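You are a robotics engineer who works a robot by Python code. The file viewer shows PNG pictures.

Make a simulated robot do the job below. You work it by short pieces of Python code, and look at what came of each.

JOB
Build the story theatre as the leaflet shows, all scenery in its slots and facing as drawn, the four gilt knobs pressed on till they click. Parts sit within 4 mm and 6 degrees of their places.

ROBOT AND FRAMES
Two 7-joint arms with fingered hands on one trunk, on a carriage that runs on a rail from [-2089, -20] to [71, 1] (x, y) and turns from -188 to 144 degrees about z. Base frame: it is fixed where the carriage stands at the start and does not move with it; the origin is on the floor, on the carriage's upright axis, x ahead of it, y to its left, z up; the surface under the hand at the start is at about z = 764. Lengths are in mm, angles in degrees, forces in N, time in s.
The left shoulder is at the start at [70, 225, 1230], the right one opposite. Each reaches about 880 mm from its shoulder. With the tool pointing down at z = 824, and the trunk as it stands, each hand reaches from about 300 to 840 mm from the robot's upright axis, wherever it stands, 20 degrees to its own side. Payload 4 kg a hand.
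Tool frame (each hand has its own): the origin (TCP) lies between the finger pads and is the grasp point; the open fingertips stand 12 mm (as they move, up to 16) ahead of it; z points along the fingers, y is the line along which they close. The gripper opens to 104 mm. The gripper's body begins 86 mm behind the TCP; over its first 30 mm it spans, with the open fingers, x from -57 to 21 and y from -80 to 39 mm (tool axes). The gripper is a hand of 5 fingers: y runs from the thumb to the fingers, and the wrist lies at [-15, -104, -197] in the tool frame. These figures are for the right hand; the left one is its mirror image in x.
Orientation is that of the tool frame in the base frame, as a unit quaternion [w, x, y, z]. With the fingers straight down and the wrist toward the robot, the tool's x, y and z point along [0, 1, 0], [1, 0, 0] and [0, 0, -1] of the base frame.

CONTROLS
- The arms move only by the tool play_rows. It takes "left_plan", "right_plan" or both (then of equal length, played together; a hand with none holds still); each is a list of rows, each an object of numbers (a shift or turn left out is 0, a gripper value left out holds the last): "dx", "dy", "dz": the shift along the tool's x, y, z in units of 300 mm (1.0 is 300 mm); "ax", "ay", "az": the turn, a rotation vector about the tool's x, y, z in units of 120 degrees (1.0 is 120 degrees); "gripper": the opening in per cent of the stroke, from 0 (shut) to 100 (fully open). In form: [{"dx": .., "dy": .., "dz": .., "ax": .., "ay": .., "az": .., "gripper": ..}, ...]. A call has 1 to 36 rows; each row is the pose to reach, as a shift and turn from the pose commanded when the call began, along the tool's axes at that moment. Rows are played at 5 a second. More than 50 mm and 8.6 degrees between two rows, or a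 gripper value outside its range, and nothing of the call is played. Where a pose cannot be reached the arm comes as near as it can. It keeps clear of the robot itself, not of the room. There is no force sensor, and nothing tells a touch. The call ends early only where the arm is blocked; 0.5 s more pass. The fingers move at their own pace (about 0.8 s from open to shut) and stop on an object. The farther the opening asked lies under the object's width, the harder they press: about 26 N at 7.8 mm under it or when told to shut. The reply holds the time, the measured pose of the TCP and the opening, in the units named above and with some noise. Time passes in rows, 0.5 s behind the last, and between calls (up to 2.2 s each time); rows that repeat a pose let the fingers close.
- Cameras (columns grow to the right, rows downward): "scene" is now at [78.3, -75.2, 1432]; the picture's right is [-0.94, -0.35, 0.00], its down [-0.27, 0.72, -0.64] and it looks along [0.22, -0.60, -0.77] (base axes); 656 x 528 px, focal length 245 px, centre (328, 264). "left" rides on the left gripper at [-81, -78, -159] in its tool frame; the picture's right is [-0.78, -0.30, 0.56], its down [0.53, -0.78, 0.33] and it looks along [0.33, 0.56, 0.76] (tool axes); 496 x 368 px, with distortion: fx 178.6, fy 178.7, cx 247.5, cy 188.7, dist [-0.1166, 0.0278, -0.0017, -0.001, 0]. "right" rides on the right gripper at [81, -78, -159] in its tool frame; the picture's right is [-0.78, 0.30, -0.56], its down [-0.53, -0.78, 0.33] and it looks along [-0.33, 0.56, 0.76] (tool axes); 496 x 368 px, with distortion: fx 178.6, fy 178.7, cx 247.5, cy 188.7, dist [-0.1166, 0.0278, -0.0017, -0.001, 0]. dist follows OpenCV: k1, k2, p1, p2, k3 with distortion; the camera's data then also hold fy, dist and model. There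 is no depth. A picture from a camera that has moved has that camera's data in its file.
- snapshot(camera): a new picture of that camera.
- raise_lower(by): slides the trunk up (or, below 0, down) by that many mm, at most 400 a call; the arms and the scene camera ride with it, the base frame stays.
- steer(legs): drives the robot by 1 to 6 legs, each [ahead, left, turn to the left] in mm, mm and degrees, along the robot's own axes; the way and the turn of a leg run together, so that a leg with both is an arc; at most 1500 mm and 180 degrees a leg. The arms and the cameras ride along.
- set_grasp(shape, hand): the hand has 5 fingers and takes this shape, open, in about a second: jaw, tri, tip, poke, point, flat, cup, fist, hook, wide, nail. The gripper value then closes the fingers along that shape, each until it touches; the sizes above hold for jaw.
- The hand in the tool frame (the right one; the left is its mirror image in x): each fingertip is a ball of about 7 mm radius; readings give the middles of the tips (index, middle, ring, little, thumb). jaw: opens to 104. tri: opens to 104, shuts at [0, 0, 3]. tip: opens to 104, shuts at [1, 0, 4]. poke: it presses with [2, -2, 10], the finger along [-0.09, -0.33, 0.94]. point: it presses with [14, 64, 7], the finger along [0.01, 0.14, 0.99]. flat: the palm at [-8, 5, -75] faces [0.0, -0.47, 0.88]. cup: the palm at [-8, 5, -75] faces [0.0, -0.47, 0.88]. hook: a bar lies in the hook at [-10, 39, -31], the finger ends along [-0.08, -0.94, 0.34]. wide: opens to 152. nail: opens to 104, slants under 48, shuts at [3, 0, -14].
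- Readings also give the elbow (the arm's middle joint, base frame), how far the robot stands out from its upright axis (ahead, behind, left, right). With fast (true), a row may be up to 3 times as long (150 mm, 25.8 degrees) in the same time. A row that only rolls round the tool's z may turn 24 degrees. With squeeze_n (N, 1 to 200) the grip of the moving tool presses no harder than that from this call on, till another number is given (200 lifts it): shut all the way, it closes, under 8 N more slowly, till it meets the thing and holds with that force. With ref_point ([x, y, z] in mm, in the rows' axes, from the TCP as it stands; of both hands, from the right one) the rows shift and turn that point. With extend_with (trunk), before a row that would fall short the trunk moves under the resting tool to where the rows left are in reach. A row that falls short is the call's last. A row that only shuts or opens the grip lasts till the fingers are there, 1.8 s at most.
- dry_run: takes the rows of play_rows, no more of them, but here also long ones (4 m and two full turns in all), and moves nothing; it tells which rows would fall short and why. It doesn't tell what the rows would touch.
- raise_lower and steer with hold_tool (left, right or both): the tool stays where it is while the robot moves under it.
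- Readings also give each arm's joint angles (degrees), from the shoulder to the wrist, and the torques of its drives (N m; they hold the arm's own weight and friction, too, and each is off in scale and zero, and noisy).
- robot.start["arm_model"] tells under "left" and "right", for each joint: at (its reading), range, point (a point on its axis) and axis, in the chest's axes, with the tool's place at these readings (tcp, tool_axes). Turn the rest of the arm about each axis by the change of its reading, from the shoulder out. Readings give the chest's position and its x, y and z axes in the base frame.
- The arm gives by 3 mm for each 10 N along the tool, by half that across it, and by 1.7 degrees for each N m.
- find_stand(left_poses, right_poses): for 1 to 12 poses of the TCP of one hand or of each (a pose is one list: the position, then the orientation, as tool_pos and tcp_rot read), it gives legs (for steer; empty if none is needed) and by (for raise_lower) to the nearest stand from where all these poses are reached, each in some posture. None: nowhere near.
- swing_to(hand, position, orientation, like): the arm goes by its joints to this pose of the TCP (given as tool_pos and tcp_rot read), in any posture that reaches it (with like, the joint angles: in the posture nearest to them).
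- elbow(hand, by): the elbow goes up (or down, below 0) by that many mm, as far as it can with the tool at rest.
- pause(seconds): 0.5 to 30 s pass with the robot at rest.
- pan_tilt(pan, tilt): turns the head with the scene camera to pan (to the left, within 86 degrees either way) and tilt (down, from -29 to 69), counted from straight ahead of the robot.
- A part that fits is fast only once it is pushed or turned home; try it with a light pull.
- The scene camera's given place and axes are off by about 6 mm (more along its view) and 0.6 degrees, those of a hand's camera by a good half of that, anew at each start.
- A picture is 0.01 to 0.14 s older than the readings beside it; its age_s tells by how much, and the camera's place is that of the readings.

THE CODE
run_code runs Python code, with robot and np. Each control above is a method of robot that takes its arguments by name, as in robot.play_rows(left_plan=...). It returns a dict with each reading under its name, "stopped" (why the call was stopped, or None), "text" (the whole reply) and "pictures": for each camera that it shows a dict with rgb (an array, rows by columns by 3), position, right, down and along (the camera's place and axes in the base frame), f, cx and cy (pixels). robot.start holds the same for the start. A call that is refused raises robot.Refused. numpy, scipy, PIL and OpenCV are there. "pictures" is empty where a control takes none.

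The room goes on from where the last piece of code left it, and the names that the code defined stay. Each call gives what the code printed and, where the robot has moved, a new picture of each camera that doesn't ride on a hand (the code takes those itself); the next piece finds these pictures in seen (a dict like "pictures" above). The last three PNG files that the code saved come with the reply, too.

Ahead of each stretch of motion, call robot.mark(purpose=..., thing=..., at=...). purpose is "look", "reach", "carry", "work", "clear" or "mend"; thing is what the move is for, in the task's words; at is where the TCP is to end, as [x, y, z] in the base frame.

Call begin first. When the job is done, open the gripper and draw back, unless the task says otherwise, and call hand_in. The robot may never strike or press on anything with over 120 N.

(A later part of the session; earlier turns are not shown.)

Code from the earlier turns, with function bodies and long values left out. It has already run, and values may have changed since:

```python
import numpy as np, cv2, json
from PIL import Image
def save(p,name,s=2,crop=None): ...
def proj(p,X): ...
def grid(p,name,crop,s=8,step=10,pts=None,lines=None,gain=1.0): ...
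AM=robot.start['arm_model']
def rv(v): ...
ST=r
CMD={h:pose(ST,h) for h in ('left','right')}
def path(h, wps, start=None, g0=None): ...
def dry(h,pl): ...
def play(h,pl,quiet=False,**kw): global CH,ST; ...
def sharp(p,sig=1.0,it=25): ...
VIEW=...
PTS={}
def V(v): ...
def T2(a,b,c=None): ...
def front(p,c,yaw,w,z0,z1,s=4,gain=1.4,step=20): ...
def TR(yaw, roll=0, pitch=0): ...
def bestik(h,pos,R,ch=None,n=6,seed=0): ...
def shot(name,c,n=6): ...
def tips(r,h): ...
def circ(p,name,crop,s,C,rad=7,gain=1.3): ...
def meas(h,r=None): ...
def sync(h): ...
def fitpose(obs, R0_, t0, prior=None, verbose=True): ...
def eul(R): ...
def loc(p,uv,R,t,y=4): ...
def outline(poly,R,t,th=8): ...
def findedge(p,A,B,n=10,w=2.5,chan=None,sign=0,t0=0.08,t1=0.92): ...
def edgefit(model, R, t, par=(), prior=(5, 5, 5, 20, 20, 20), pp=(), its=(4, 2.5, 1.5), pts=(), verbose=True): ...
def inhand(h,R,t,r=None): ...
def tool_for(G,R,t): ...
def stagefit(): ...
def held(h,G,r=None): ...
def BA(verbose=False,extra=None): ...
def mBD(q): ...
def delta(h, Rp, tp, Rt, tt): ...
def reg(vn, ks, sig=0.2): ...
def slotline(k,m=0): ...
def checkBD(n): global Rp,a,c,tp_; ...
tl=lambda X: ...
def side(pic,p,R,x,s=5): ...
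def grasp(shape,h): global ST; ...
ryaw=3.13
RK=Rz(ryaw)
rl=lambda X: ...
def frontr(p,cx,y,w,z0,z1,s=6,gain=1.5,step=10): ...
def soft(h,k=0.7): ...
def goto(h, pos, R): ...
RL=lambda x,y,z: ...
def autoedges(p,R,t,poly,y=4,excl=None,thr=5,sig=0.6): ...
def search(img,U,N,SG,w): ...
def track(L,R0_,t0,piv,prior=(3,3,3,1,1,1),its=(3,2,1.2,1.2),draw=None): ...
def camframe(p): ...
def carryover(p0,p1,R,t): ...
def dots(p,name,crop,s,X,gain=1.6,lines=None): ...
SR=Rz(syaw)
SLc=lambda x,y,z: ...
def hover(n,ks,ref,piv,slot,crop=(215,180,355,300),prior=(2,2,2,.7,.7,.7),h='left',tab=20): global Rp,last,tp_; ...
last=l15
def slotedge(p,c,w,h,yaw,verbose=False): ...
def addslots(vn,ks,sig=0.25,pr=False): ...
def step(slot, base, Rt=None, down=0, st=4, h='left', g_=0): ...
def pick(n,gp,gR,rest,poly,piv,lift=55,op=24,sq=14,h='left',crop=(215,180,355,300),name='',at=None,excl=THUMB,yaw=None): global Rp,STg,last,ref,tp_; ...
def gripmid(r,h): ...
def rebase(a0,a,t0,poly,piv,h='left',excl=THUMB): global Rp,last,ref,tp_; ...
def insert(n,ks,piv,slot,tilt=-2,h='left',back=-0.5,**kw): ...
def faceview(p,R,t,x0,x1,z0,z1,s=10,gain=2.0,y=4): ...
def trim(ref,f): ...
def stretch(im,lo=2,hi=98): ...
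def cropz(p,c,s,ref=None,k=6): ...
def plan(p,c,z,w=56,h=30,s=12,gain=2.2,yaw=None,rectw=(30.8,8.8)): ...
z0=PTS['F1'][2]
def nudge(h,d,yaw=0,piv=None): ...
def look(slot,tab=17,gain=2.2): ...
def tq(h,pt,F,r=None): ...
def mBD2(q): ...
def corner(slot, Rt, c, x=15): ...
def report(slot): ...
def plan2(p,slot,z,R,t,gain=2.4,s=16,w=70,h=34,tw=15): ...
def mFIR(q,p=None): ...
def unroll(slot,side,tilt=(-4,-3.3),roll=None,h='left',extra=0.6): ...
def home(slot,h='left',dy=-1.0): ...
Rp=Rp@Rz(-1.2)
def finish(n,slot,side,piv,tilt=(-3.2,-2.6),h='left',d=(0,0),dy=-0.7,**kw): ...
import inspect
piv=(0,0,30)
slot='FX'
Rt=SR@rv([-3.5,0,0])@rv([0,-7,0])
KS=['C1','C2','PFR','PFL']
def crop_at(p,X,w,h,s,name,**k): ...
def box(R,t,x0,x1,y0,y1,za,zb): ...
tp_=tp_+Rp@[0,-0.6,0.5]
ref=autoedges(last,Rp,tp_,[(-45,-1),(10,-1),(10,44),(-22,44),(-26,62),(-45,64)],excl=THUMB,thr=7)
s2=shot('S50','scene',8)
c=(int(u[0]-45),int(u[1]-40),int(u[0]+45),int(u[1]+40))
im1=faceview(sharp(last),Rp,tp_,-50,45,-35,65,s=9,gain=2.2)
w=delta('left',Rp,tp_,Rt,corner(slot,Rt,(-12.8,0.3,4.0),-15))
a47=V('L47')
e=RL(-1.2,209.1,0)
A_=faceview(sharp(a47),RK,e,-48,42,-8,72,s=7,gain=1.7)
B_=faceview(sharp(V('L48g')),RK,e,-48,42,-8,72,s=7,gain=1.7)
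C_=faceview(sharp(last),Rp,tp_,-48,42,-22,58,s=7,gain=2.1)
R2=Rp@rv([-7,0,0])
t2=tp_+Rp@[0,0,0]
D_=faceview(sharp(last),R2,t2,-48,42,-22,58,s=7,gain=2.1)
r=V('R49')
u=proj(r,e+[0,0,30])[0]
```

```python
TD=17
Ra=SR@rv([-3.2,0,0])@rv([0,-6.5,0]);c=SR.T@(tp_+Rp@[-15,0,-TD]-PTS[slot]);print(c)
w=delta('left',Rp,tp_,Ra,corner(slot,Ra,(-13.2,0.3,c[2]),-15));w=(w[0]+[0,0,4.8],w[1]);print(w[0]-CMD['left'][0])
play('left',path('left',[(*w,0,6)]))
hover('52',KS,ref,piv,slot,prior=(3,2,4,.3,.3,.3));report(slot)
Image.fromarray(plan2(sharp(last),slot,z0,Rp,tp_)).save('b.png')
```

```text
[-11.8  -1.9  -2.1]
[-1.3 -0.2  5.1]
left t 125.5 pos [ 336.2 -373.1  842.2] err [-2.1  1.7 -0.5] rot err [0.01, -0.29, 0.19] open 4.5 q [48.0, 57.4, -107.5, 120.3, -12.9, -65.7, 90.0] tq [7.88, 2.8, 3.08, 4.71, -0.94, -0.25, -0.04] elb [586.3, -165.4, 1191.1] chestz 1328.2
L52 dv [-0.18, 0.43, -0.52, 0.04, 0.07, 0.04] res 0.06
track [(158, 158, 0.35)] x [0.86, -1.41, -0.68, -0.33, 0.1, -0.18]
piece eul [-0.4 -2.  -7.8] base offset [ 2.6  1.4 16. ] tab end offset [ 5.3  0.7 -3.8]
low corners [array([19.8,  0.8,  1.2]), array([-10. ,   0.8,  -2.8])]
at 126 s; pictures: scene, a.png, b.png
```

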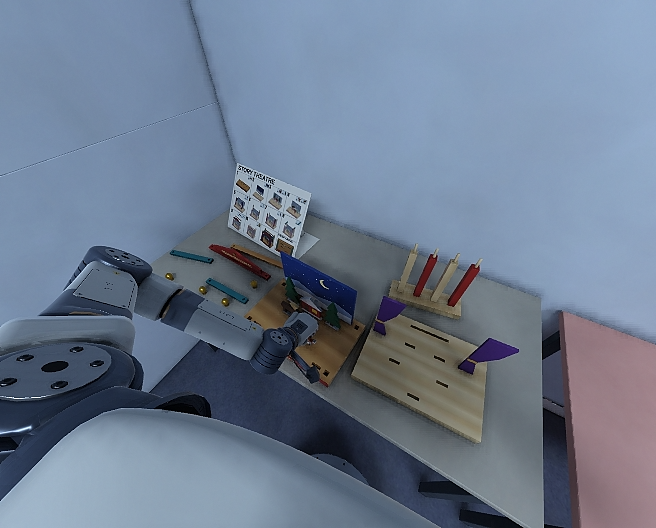

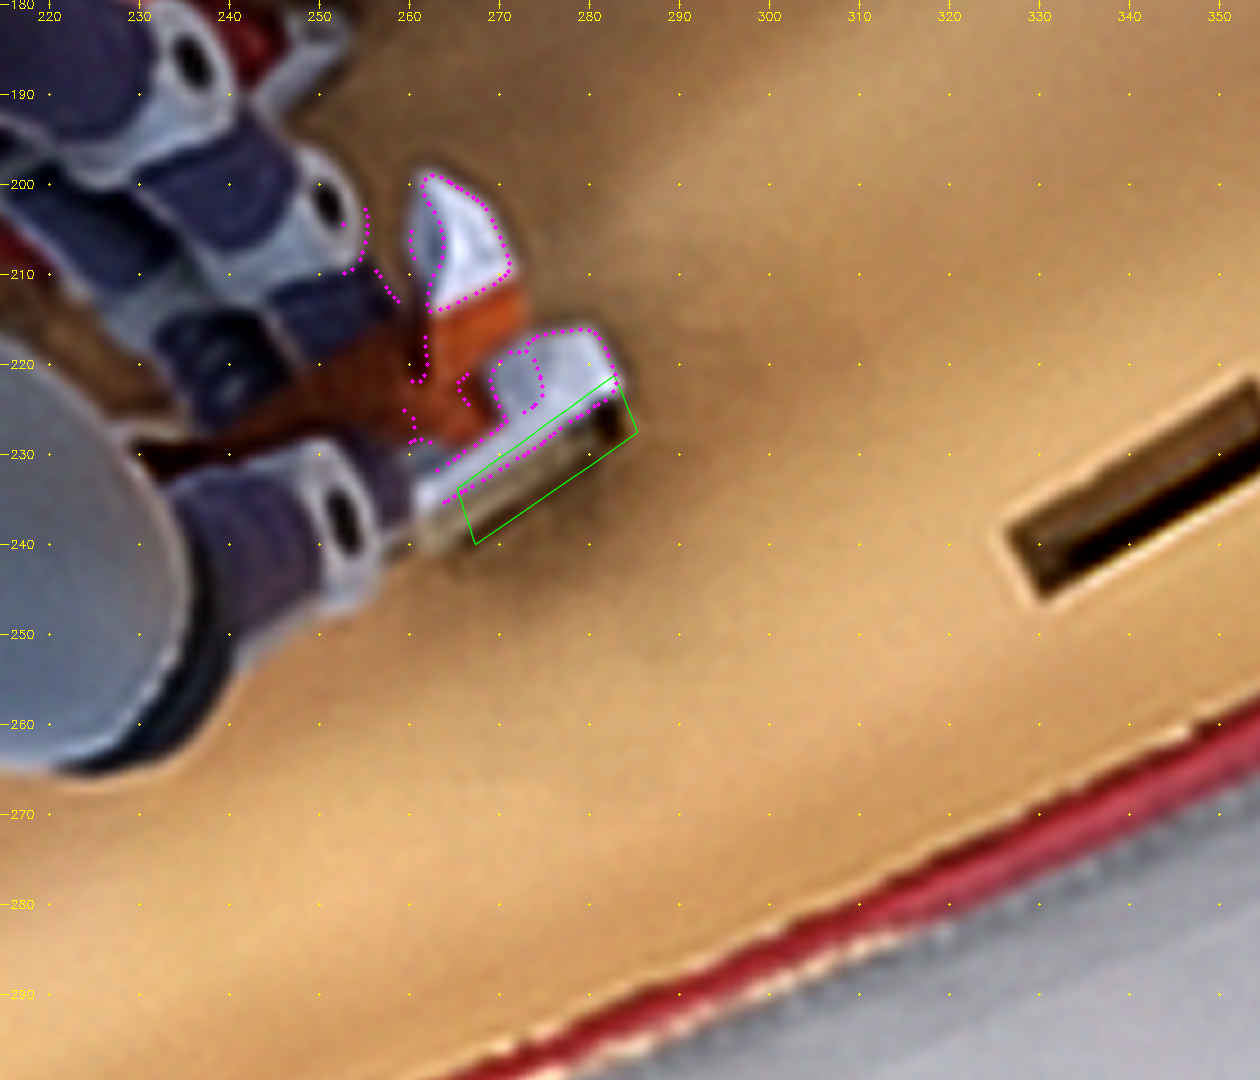

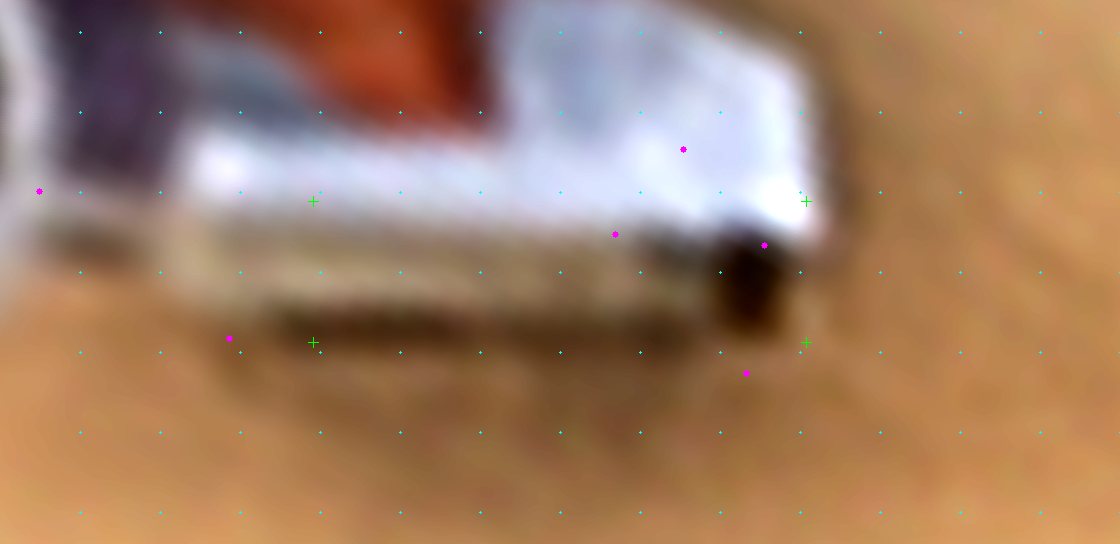

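```python
def unroll2(slot,side,tilt=(-2.6,-2.4),h='left',extra=0.6,oy=0.7,zb=8.5):
    r0=eul(SR.T@Rp)[2];c=SR.T@(tp_+Rp@[15*side,0,-TD]-PTS[slot])
    Ra=SR@rv([tilt[0],0,0])@rv([0,r0,0]);Rb=SR@rv([tilt[0],0,0])@rv([0,r0/2,0]);Rc=SR@rv([tilt[1],0,0])
    w0=delta(h,Rp,tp_,Ra,corner(slot,Ra,(side*(14.9+extra),oy,min(c[2],-3)-0.8),15*side))
    w1=delta(h,Rp,tp_,Rb,corner(slot,Rb,(side*(15+extra/2),oy-0.3,-6.2),15*side))
    w2=delta(h,Rp,tp_,Rc,PTS[slot]+SR@[0,oy+0.1,zb-1.5])
    play(h,path(h,[(*w0,0,4),(*w1,0,5),(*w2,0,5)]))
unroll2(slot,-1)
hover('53',KS,ref,piv,slot,prior=(3,2,4,.3,.3,.3));report(slot)
Image.fromarray(plan2(sharp(last),slot,z0,Rp,tp_)).save('b.png')
```

```text
left t 126.9 pos [ 338.5 -374.5  835.6] err [-1.8  0.9  1.4] rot err [0.04, 0.0, 0.1] open 3.9 q [47.9, 60.7, -107.7, 118.4, -15.3, -55.3, 97.1] tq [6.91, 3.59, 2.82, 4.42, -0.85, -0.01, 0.06] elb [593.8, -151.0, 1204.6] chestz 1328.3
L53 dv [-0.48, 1.0, -0.68, 0.06, 0.05, -0.04] res 0.11
track [(152, 158, 0.58)] x [-1.63, -1.55, -0.37, 0.48, 0.24, -0.0]
piece eul [-0.5 -3.9 -1.6] base offset [-0.   1.4  8.9] tab end offset [  0.5   0.  -11. ]
low corners [array([15.4,  0.1, -7.6]), array([-14.6,   0.4,  -8.4])]
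at 127 s; pictures: scene, a.png, b.png
```

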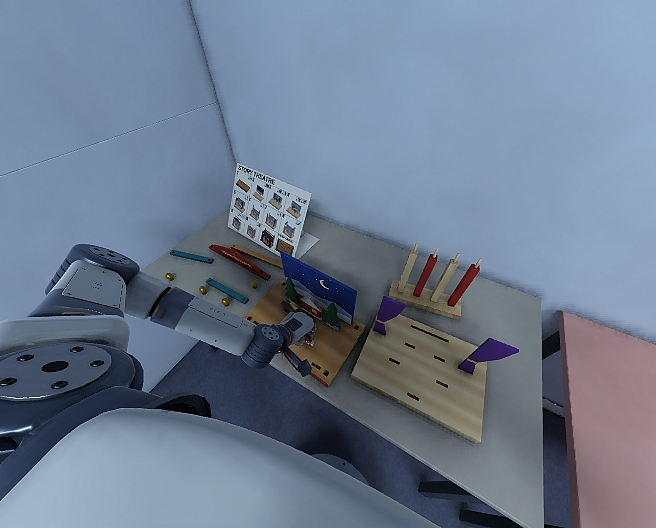

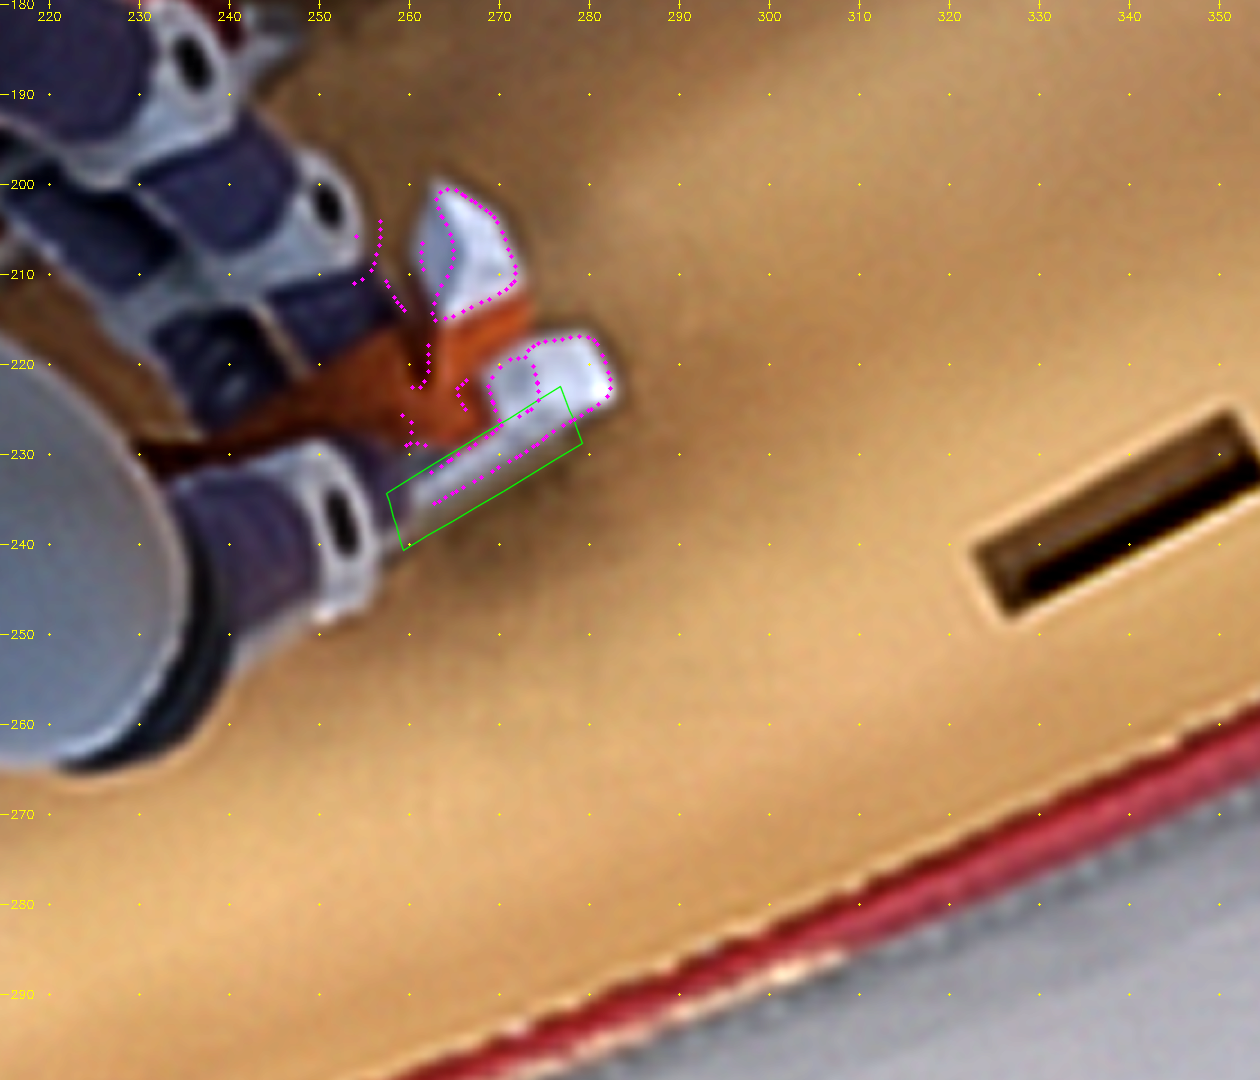

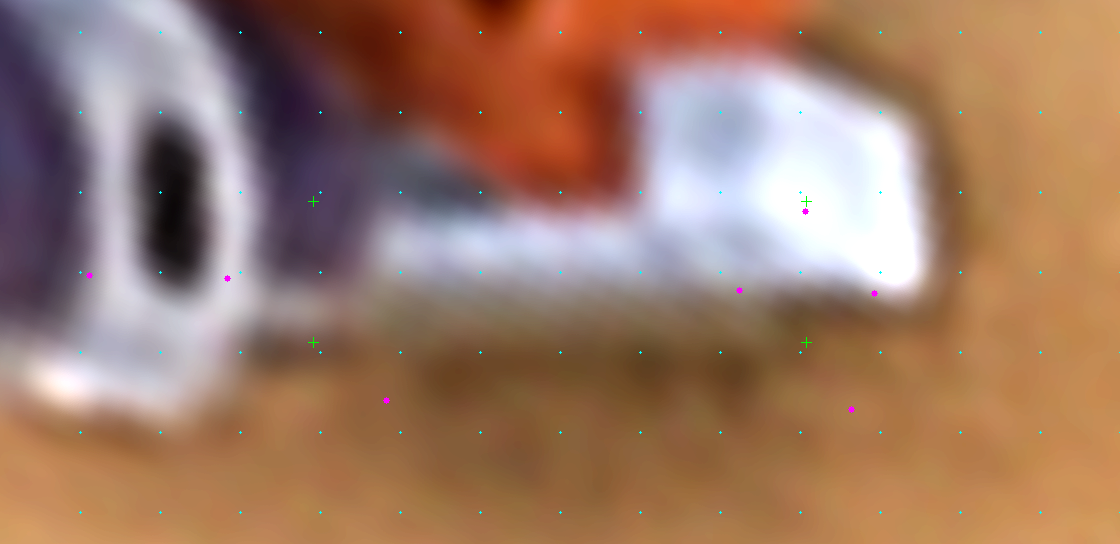

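```python
home(slot,'left',-1.8)
hover('54',KS,ref,piv,slot,prior=(3,2,4,.3,.3,.3));report(slot)
Image.fromarray(plan2(sharp(last),slot,z0,Rp,tp_)).save('b.png')
```

```text
left t 127.9 pos [ 339.  -376.8  827.5] err [-1.2  0.4  3. ] rot err [-0.2, -0.11, -0.02] open 3.9 q [47.2, 59.9, -107.4, 116.7, -16.0, -54.7, 97.8] tq [4.78, 2.93, 1.56, 3.23, -0.23, 0.07, 0.05] elb [595.4, -153.7, 1197.3] chestz 1328.4
L54 dv [-0.02, -0.1, -0.41, 0.0, 0.03, -0.04] res 0.14
track [(155, 158, 0.32)] x [3.08, 0.65, 0.1, 0.16, -0.07, 0.09]
piece eul [-0.4 -1.  -0.8] base offset [0.2 0.1 1.7] tab end offset [  0.5  -0.2 -18.3]
low corners [array([ 15.4,  -0.3, -15.1]), array([-14.6,  -0.1, -15.5])]
at 128 s; pictures: scene, a.png, b.png
```

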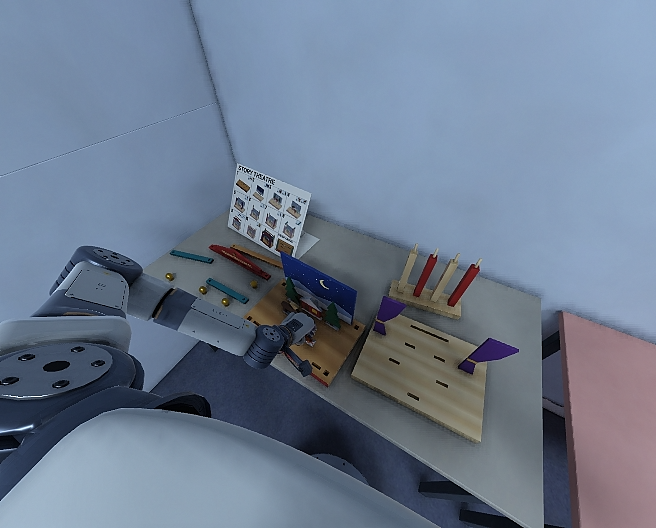

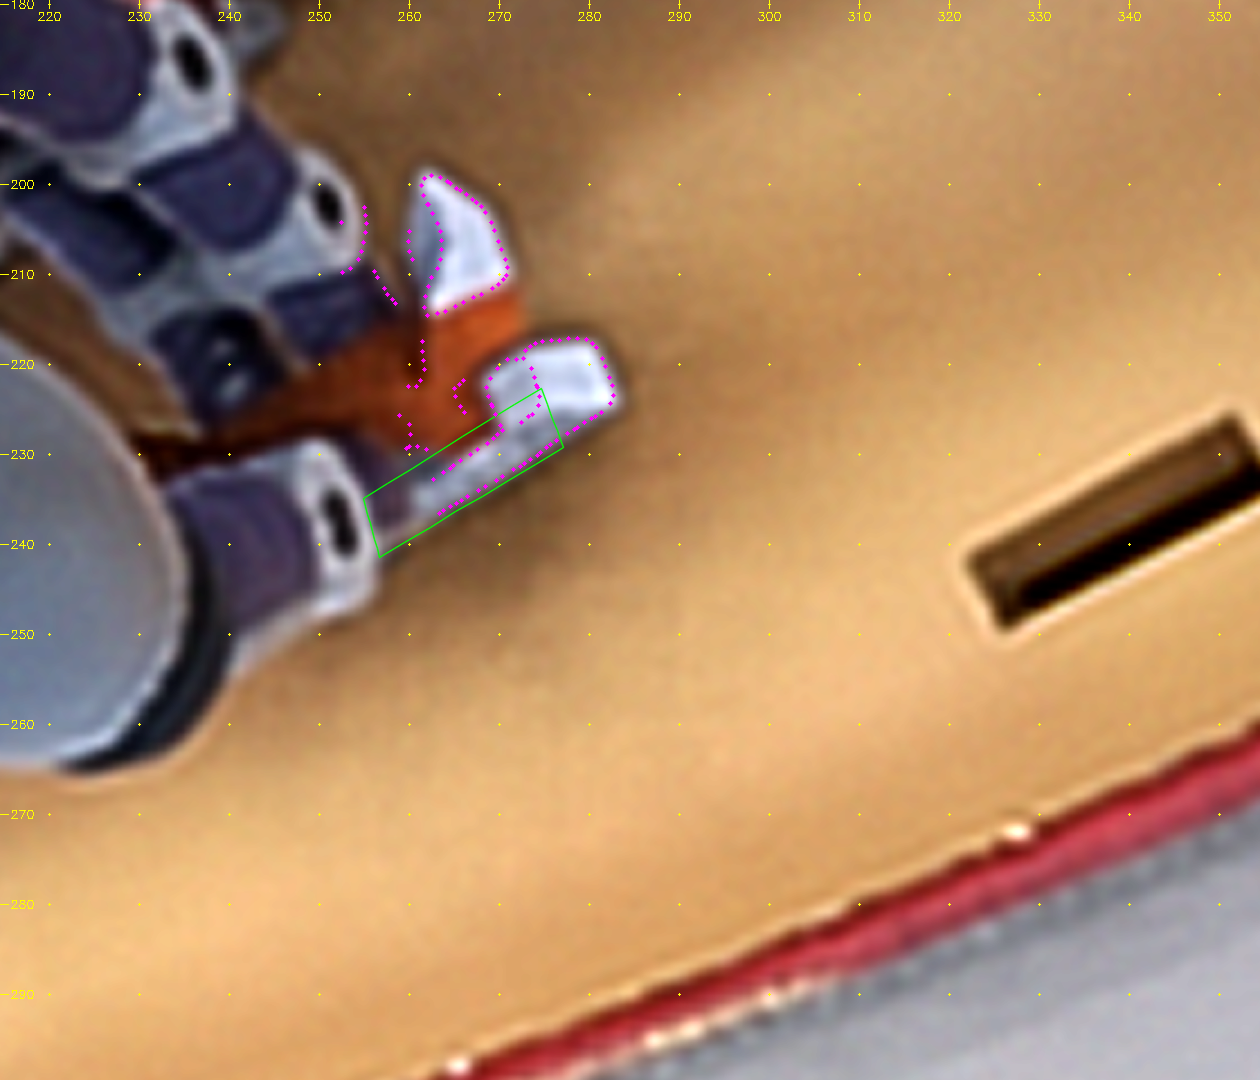

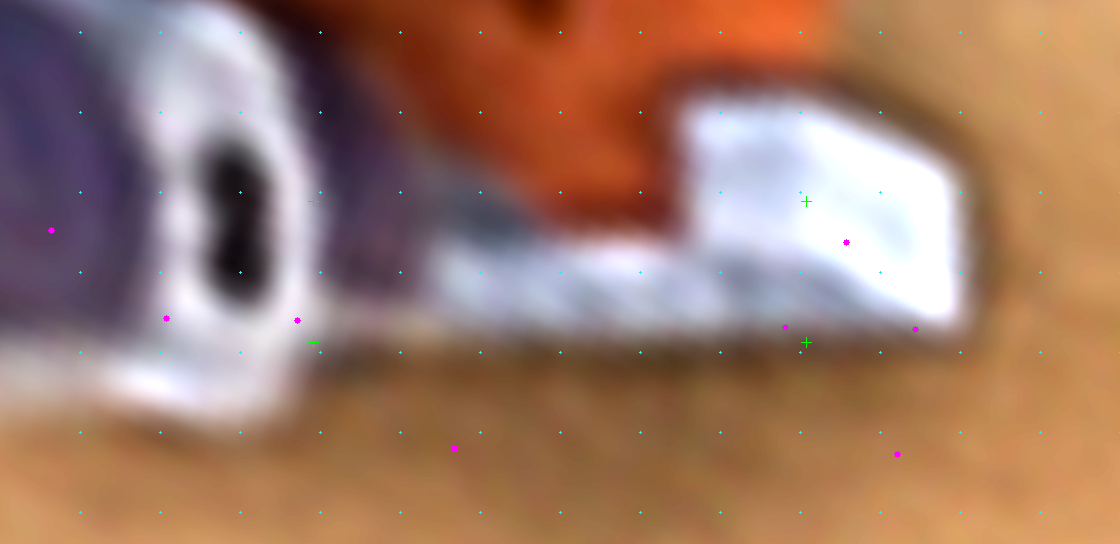

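```python
print(AM['left']['range'],AM['right']['range'])
for h in('left','right'):
  for nm,P_ in (('rack2',RL(-125,68,150)),('rack1',RL(140,68,150)),('C2',PTS['C2']+[0,0,150]),('C1',PTS['C1']+[0,0,150])):
    print(h,nm,[(y,int(bestik(h,P_,TR(y,0,4),n=4)[0])) for y in range(-180,180,30)])
r=V('R49');s=V('S50')
A_=frontr(r,-130,72,130,-25,205,s=4,gain=1.7);B_=frontr(s,-130,72,130,-25,205,s=4,gain=1.7);C_=frontr(s,135,72,130,-25,205,s=4,gain=1.7);D_=frontr(sharp(last),135,72,130,-25,205,s=4,gain=2.2)
Image.fromarray(np.hstack([A_,B_])).save('a.png');Image.fromarray(np.hstack([C_,D_])).save('b.png')
```

```text
[[-66.0, 170.0], [-23.0, 147.0], [-147.0, 147.0], [2.0, 144.0], [-164.0, 164.0], [-115.0, 115.0], [-172.0, 172.0]] [[-66.0, 170.0], [-23.0, 147.0], [-147.0, 147.0], [2.0, 144.0], [-164.0, 164.0], [-115.0, 115.0], [-172.0, 172.0]]
left rack2 [(-180, -97), (-150, -63), (-120, -21), (-90, 9), (-60, 17), (-30, 10), (0, 3), (30, -52), (60, -91), (90, -99), (120, -99), (150, -99)]
left rack1 [(-180, 3), (-150, 15), (-120, 32), (-90, 52), (-60, 51), (-30, 41), (0, 34), (30, 17), (60, 5), (90, -27), (120, -61), (150, -24)]
left C2 [(-180, 11), (-150, 25), (-120, 34), (-90, 25), (-60, 15), (-30, 6), (0, 3), (30, 5), (60, 13), (90, 3), (120, -51), (150, -99)]
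left C1 [(-180, 3), (-150, 10), (-120, 23), (-90, 40), (-60, 30), (-30, 33), (0, 22), (30, 16), (60, 16), (90, 12), (120, 6), (150, 4)]
right rack2 [(-180, 3), (-150, -11), (-120, -32), (-90, 5), (-60, 13), (-30, 26), (0, 29), (30, 34), (60, 45), (90, 52), (120, 30), (150, 13)]
right rack1 [(-180, -8), (-150, -65), (-120, -18), (-90, 5), (-60, 4), (-30, 12), (0, 26), (30, 39), (60, 48), (90, 43), (120, 36), (150, 22)]
right C2 [(-180, 8), (-150, -99), (-120, -99), (-90, -99), (-60, -77), (-30, -15), (0, 8), (30, 22), (60, 29), (90, 33), (120, 27), (150, 19)]
right C1 [(-180, -99), (-150, -99), (-120, -99), (-90, -99), (-60, -99), (-30, -99), (0, -99), (30, -99), (60, -99), (90, -99), (120, -99), (150, -99)]
at 128 s; pictures: a.png, b.png
```

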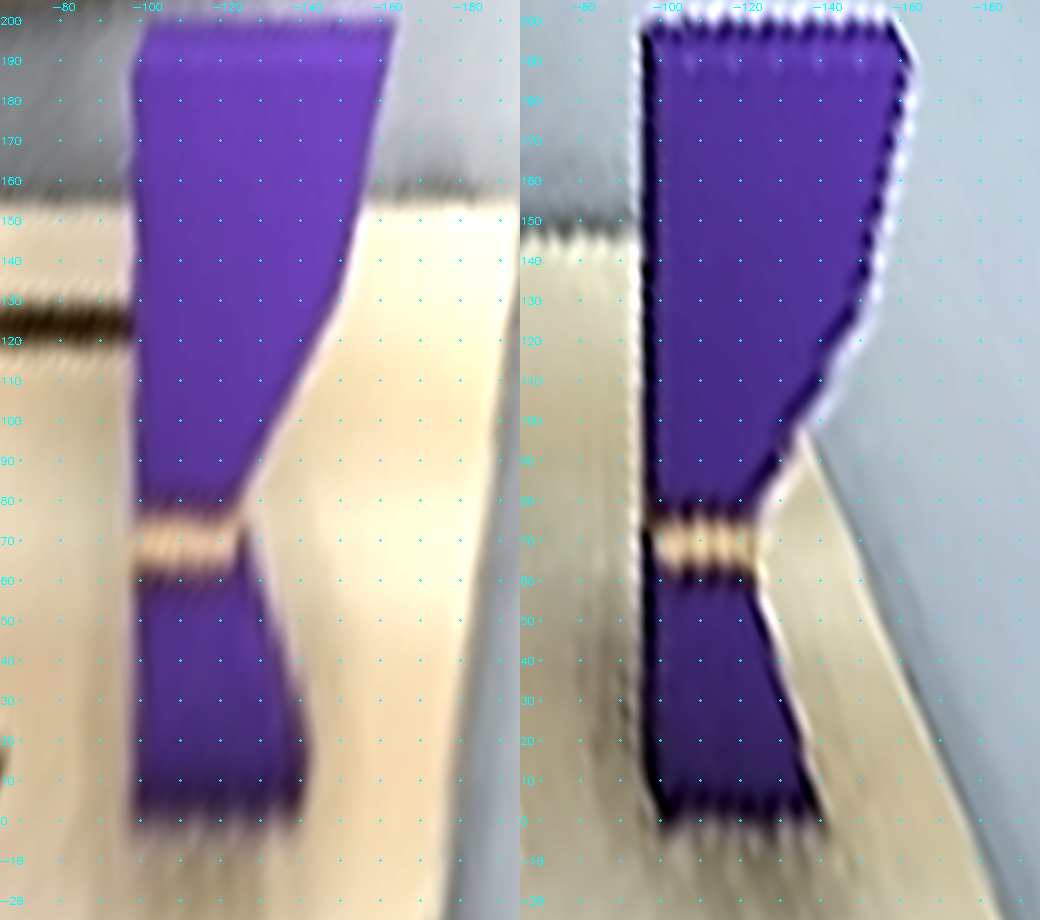

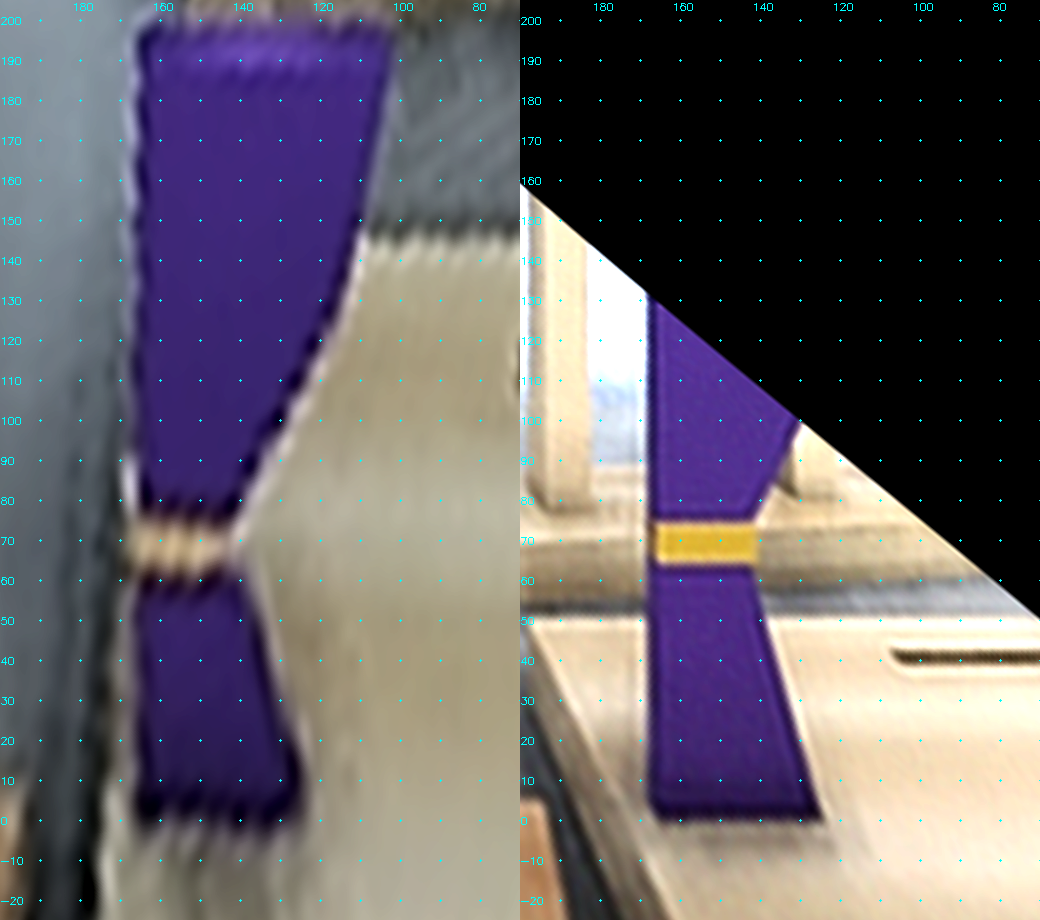

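```python
CUP=[(21.3,0),(21.3,190),(-41.5,190),(-30,130),(-4,75),(-3.5,64),(-21.3,0)]
p,R=CMD['left'];p=p+[0,0,2.5]
gR=TR(ryaw,-2,4);hv=RL(145,66.8,212)
pl1=path('left',[(p,R,16),(p+[0,2,48],R,16,25)])
pl2=path('left',[((285,-385,950),TR(0,2,7),30),((200,-440,1015),TR(2,0,5),30),((hv[0]+5,hv[1]+15,1018),gR,30),(hv,gR,30,20)],start=pl1[-1][:2],g0=16)
print(hv,dry('left',pl1+pl2))
robot.mark(purpose="clear",thing="fox",at=[float(x) for x in pl1[-1][0]])
play('left',pl1,quiet=True);shot('L55','left',4)
robot.mark(purpose="reach",thing="left curtain",at=[float(x) for x in hv-[0,0,46]])
play('left',pl2)
a=shot('L56','left',8);rest=RL(145.7,68,0)
grid(sharp(a),'a.png',(215,150,355,290),8,lines=outline(CUP,RK,rest),gain=1.7)
grid(sharp(V('L55')),'b.png',(200,150,360,290),6,gain=1.7)
```

```text
[ 153.3 -532.  1001. ] every row is in reach
left fingertips at the last pose, as now bent (base frame): [[144.0, -541.0, 999.0], [161.0, -540.0, 998.0], [179.0, -522.0, 1064.0], [191.0, -518.0, 1070.0], [152.0, -524.0, 997.0]]
left t 131.6 pos [ 151.2 -531.9 1002.8] err [-2.1  0.1  1.8] rot err [0.04, -0.18, -0.3] open 32.8 q [67.9, 29.3, -89.5, 110.0, 27.9, -78.8, 84.2] tq [12.73, -0.41, 4.89, 3.06, -1.19, 0.14, 0.05] elb [472.6, -313.3, 1215.7] chestz 1330.2
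at 132 s; pictures: scene, a.png, b.png
```

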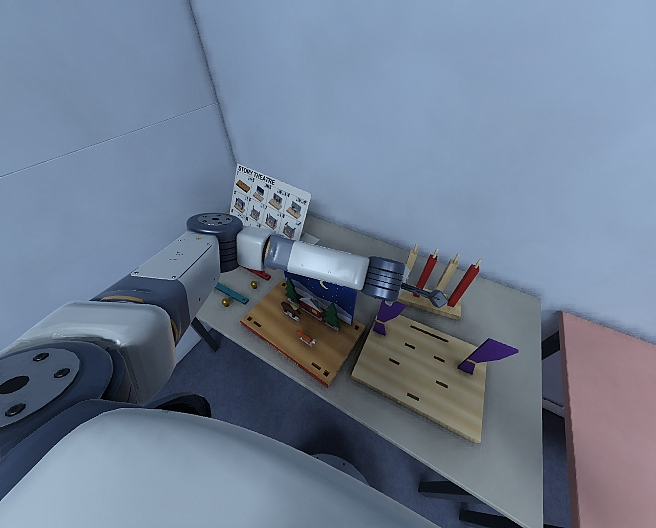

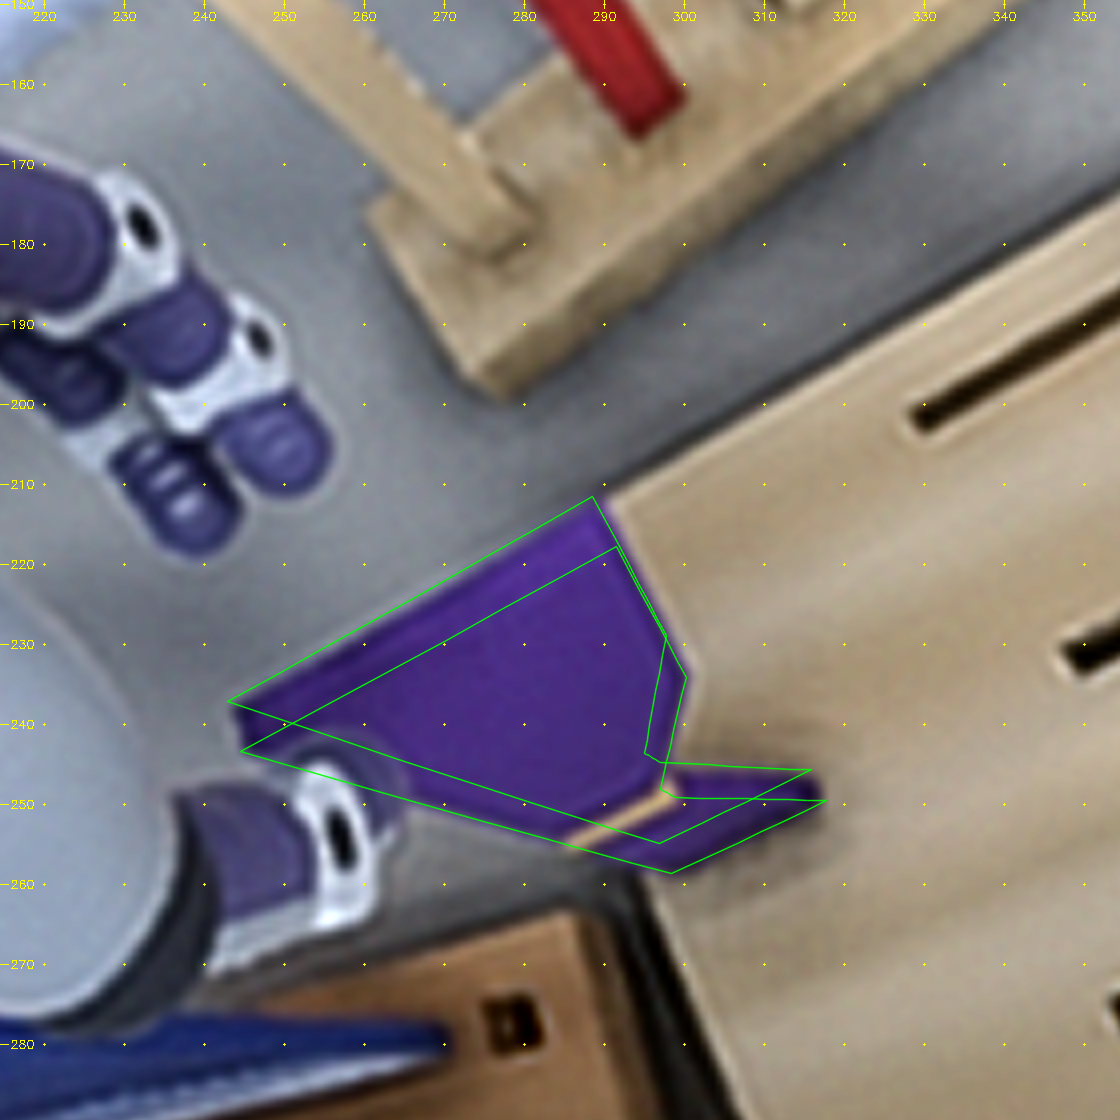

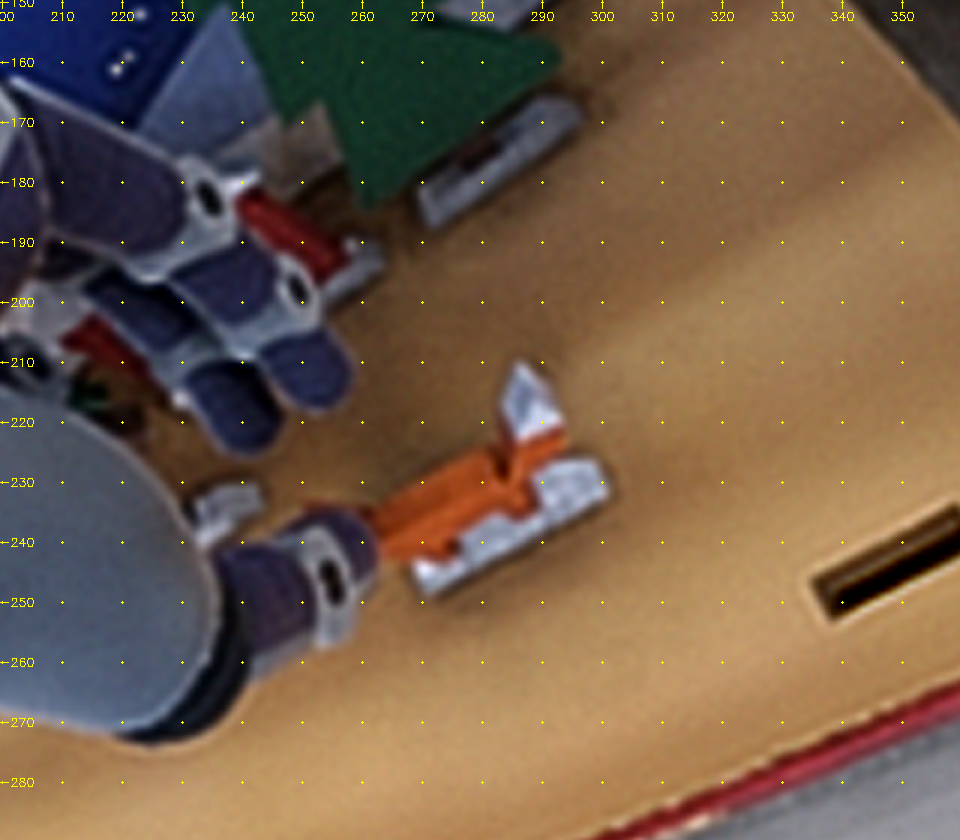

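```python
gp=RL(144,67.2,168);rest=RL(145.5,68,0);poly=[(30,-8),(30,150),(-10,150),(-14,196),(-50,196),(-50,-8)];piv=(0,0,164)
pick('57',gp,gR,rest,poly,piv,name='left curtain',at=PTS['C1']+[0,0,170],sq=24,lift=50,crop=(215,170,335,270))
```

```text
left t 132.9 pos [ 154.4 -531.4  956.5] err [-0.1  0.3  1.3] rot err [0.02, -0.06, -0.03] open 24.1 q [64.0, 28.6, -92.1, 106.1, 22.6, -74.5, 86.6] tq [12.84, -0.01, 4.98, 3.32, -1.16, 0.09, 0.05] elb [467.3, -307.1, 1194.1] chestz 1328.6
left t 134.3 pos [ 154.3 -531.7  956.1] err [-0.2  0.   0.9] rot err [0.02, -0.06, -0.03] open 2.7 q [64.0, 28.6, -92.1, 106.0, 22.5, -74.4, 86.6] tq [12.71, -0.34, 4.96, 3.04, -1.17, 0.06, 0.03] elb [467.9, -307.7, 1193.8] chestz 1328.6
[[-7.5, 6.7, 4.9], [9.3, 7.6, 4.1], [25.5, -7.3, -58.7], [36.6, -7.9, -64.1], [-0.2, -10.2, 3.1]]
left t 135.8 pos [ 152.2 -530.6 1005.8] err [-2.3  1.1  0.6] rot err [0.02, -0.06, -0.03] open 0.4 q [68.1, 29.7, -89.3, 110.4, 28.0, -78.9, 84.8] tq [13.61, -0.06, 5.4, 2.77, -1.08, 0.05, 0.01] elb [474.5, -315.2, 1217.6] chestz 1331.5
[[-12.9, 5.4, 3.6], [5.4, 8.2, 4.1], [24.7, -5.4, -65.2], [37.0, -6.0, -71.5], [-1.1, -10.0, 2.2]]
rack slot (array([142.6,  70.9,   0. ]), np.float64(31.1), np.float64(7.0))
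rest [142.6  70.3   0. ]
track [(147, 207, 0.62)] x [0.05, 1.31, -2.3, -2.3, -3.93, 0.01]
eul [-2.2  0.2  1.3] [136.6  68.5  50.8]
at 136 s; pictures: scene, b.png, a.png
```

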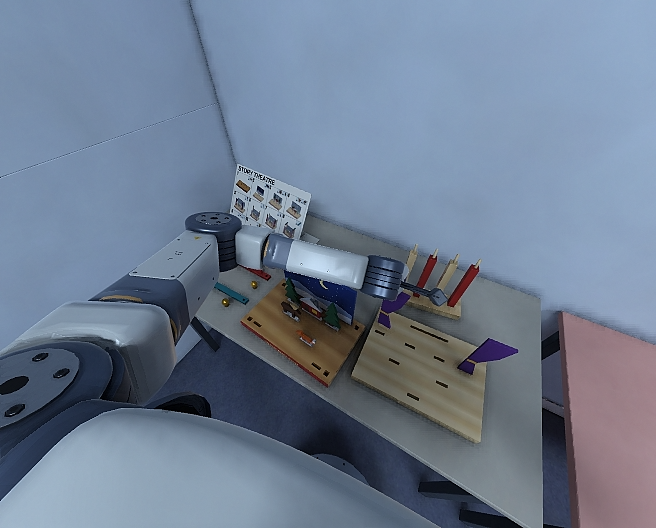

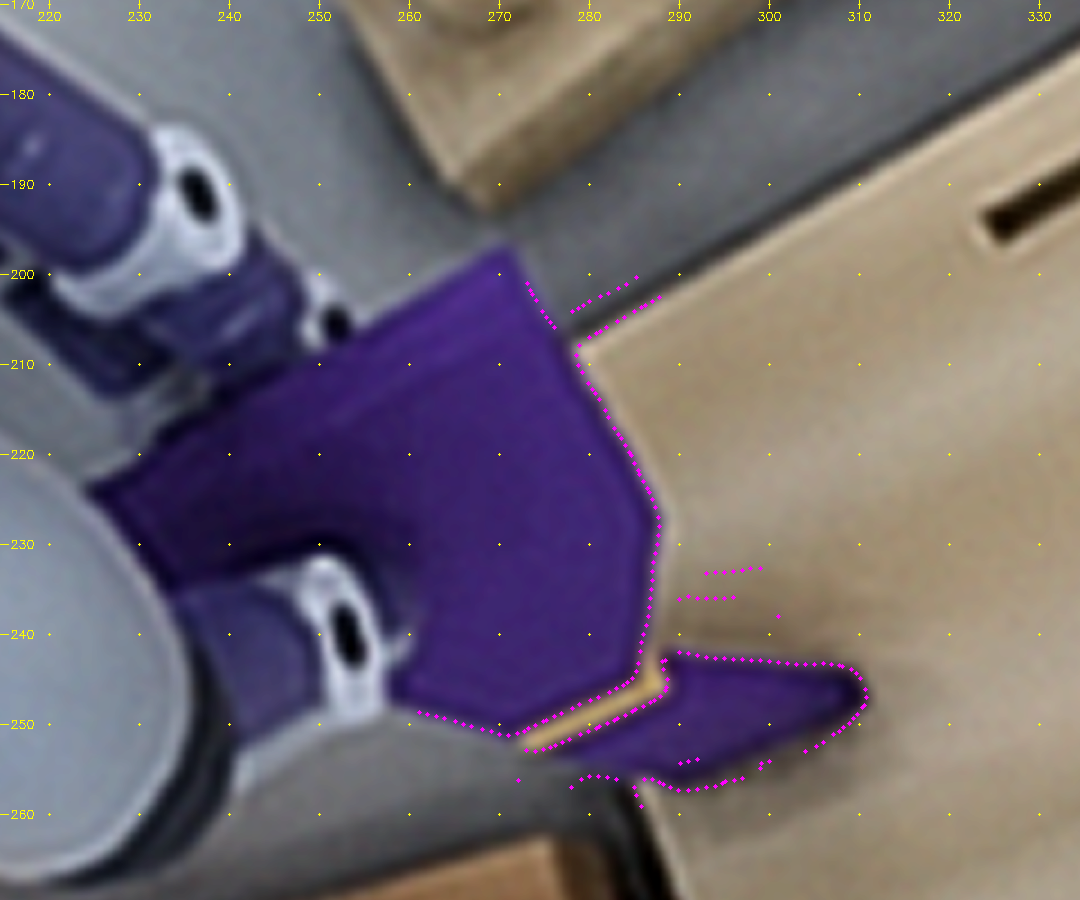

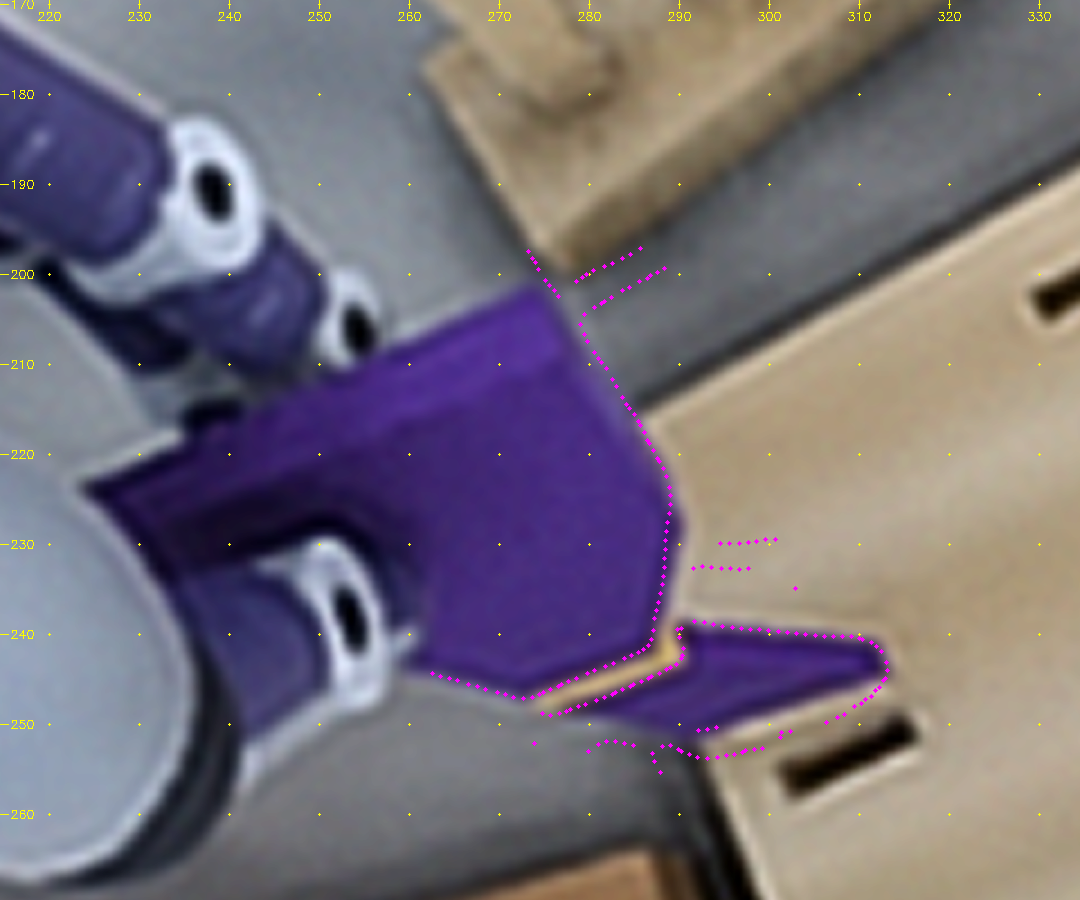

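```python
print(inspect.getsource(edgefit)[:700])
def cuedges(p,R,t,q,tab=False,skip=()):
    # q: straight x, top z, top tip x, kink x,z, waist x, tie z0,z1, foot x, half thickness
    xs,zt,xt,xk,zk,xw,za,zb,xf,hy=q;c=R.T@(np.array(p['position'])-t);sy=hy*np.sign(c[1])
    P_=[(xs,0),(xs,za),(xs,zb),(xs,zt),(xt,zt),(xk,zk),(xw,zb),(xw,za),(xf,0)];out=[]
    for i in range(len(P_)):
        if i in(1,6) or i in skip: continue
        A=np.array(P_[i]);B=np.array(P_[(i+1)%len(P_)]);d=B-A;n=np.array([d[1],-d[0]])
        vis=n@(c[[0,2]]-A)>0;y=-sy if vis else sy
        kw=dict(n=10,w=2.0,chan=[0.2,1,-0.6])
        if i==2: kw.update(t0=0.03,t1=0.45)
        if i==3: kw.update(t0=0.55,t1=0.95)
        if i==7: kw.update(t0=0.3,t1=0.92)
        out.append((p,(A[0],y,A[1]),(B[0],y,B[1]),kw))
    return out
Q0=np.array([21.3,190,-41.5,-30,130,-4,64,75,-21.3,4.])
def cudraw(p,R,t,q,name,crop,s,tab=True,extra=[]):
    L=[[R@np.array(A)+t,R@np.array(B)+t] for _,A,B,_k in cuedges(p,R,t,q)]
    sy=q[9]*np.sign((R.T@(np.array(p['position'])-t))[1])
    L+=[[R@[x,sy,z]+t for x,z in((q[0],q[6]),(q[5],q[6]),(q[5],q[7]),(q[0],q[7]))]]
    grid(p,name,crop,s,gain=1.8,lines=L+extra,step=10)
Ra,ta=carryover(V('L57g'),V('L57l'),RK,rest)
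cudraw(sharp(V('L57g')),RK,rest,Q0,'a.png',(215,185,325,265),10)
cudraw(sharp(V('L56')),RK,rest,Q0,'b.png',(225,200,335,280),10)
grid(sharp(V('L57l')),'c.png',(265,225,325,265),20,gain=1.7,step=10)
```

```text
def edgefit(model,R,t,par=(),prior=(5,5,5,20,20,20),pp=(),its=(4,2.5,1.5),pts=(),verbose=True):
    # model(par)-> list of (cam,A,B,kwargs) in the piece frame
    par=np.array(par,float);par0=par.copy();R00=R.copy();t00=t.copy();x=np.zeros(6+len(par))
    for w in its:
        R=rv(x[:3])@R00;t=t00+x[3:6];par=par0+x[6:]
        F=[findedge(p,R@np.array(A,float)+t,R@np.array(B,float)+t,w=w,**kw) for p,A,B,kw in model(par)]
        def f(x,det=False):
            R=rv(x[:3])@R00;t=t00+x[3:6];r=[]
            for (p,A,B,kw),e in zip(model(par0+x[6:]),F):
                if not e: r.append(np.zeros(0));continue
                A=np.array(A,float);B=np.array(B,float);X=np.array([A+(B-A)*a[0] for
at 136 s; pictures: a.png, b.png, c.png
```

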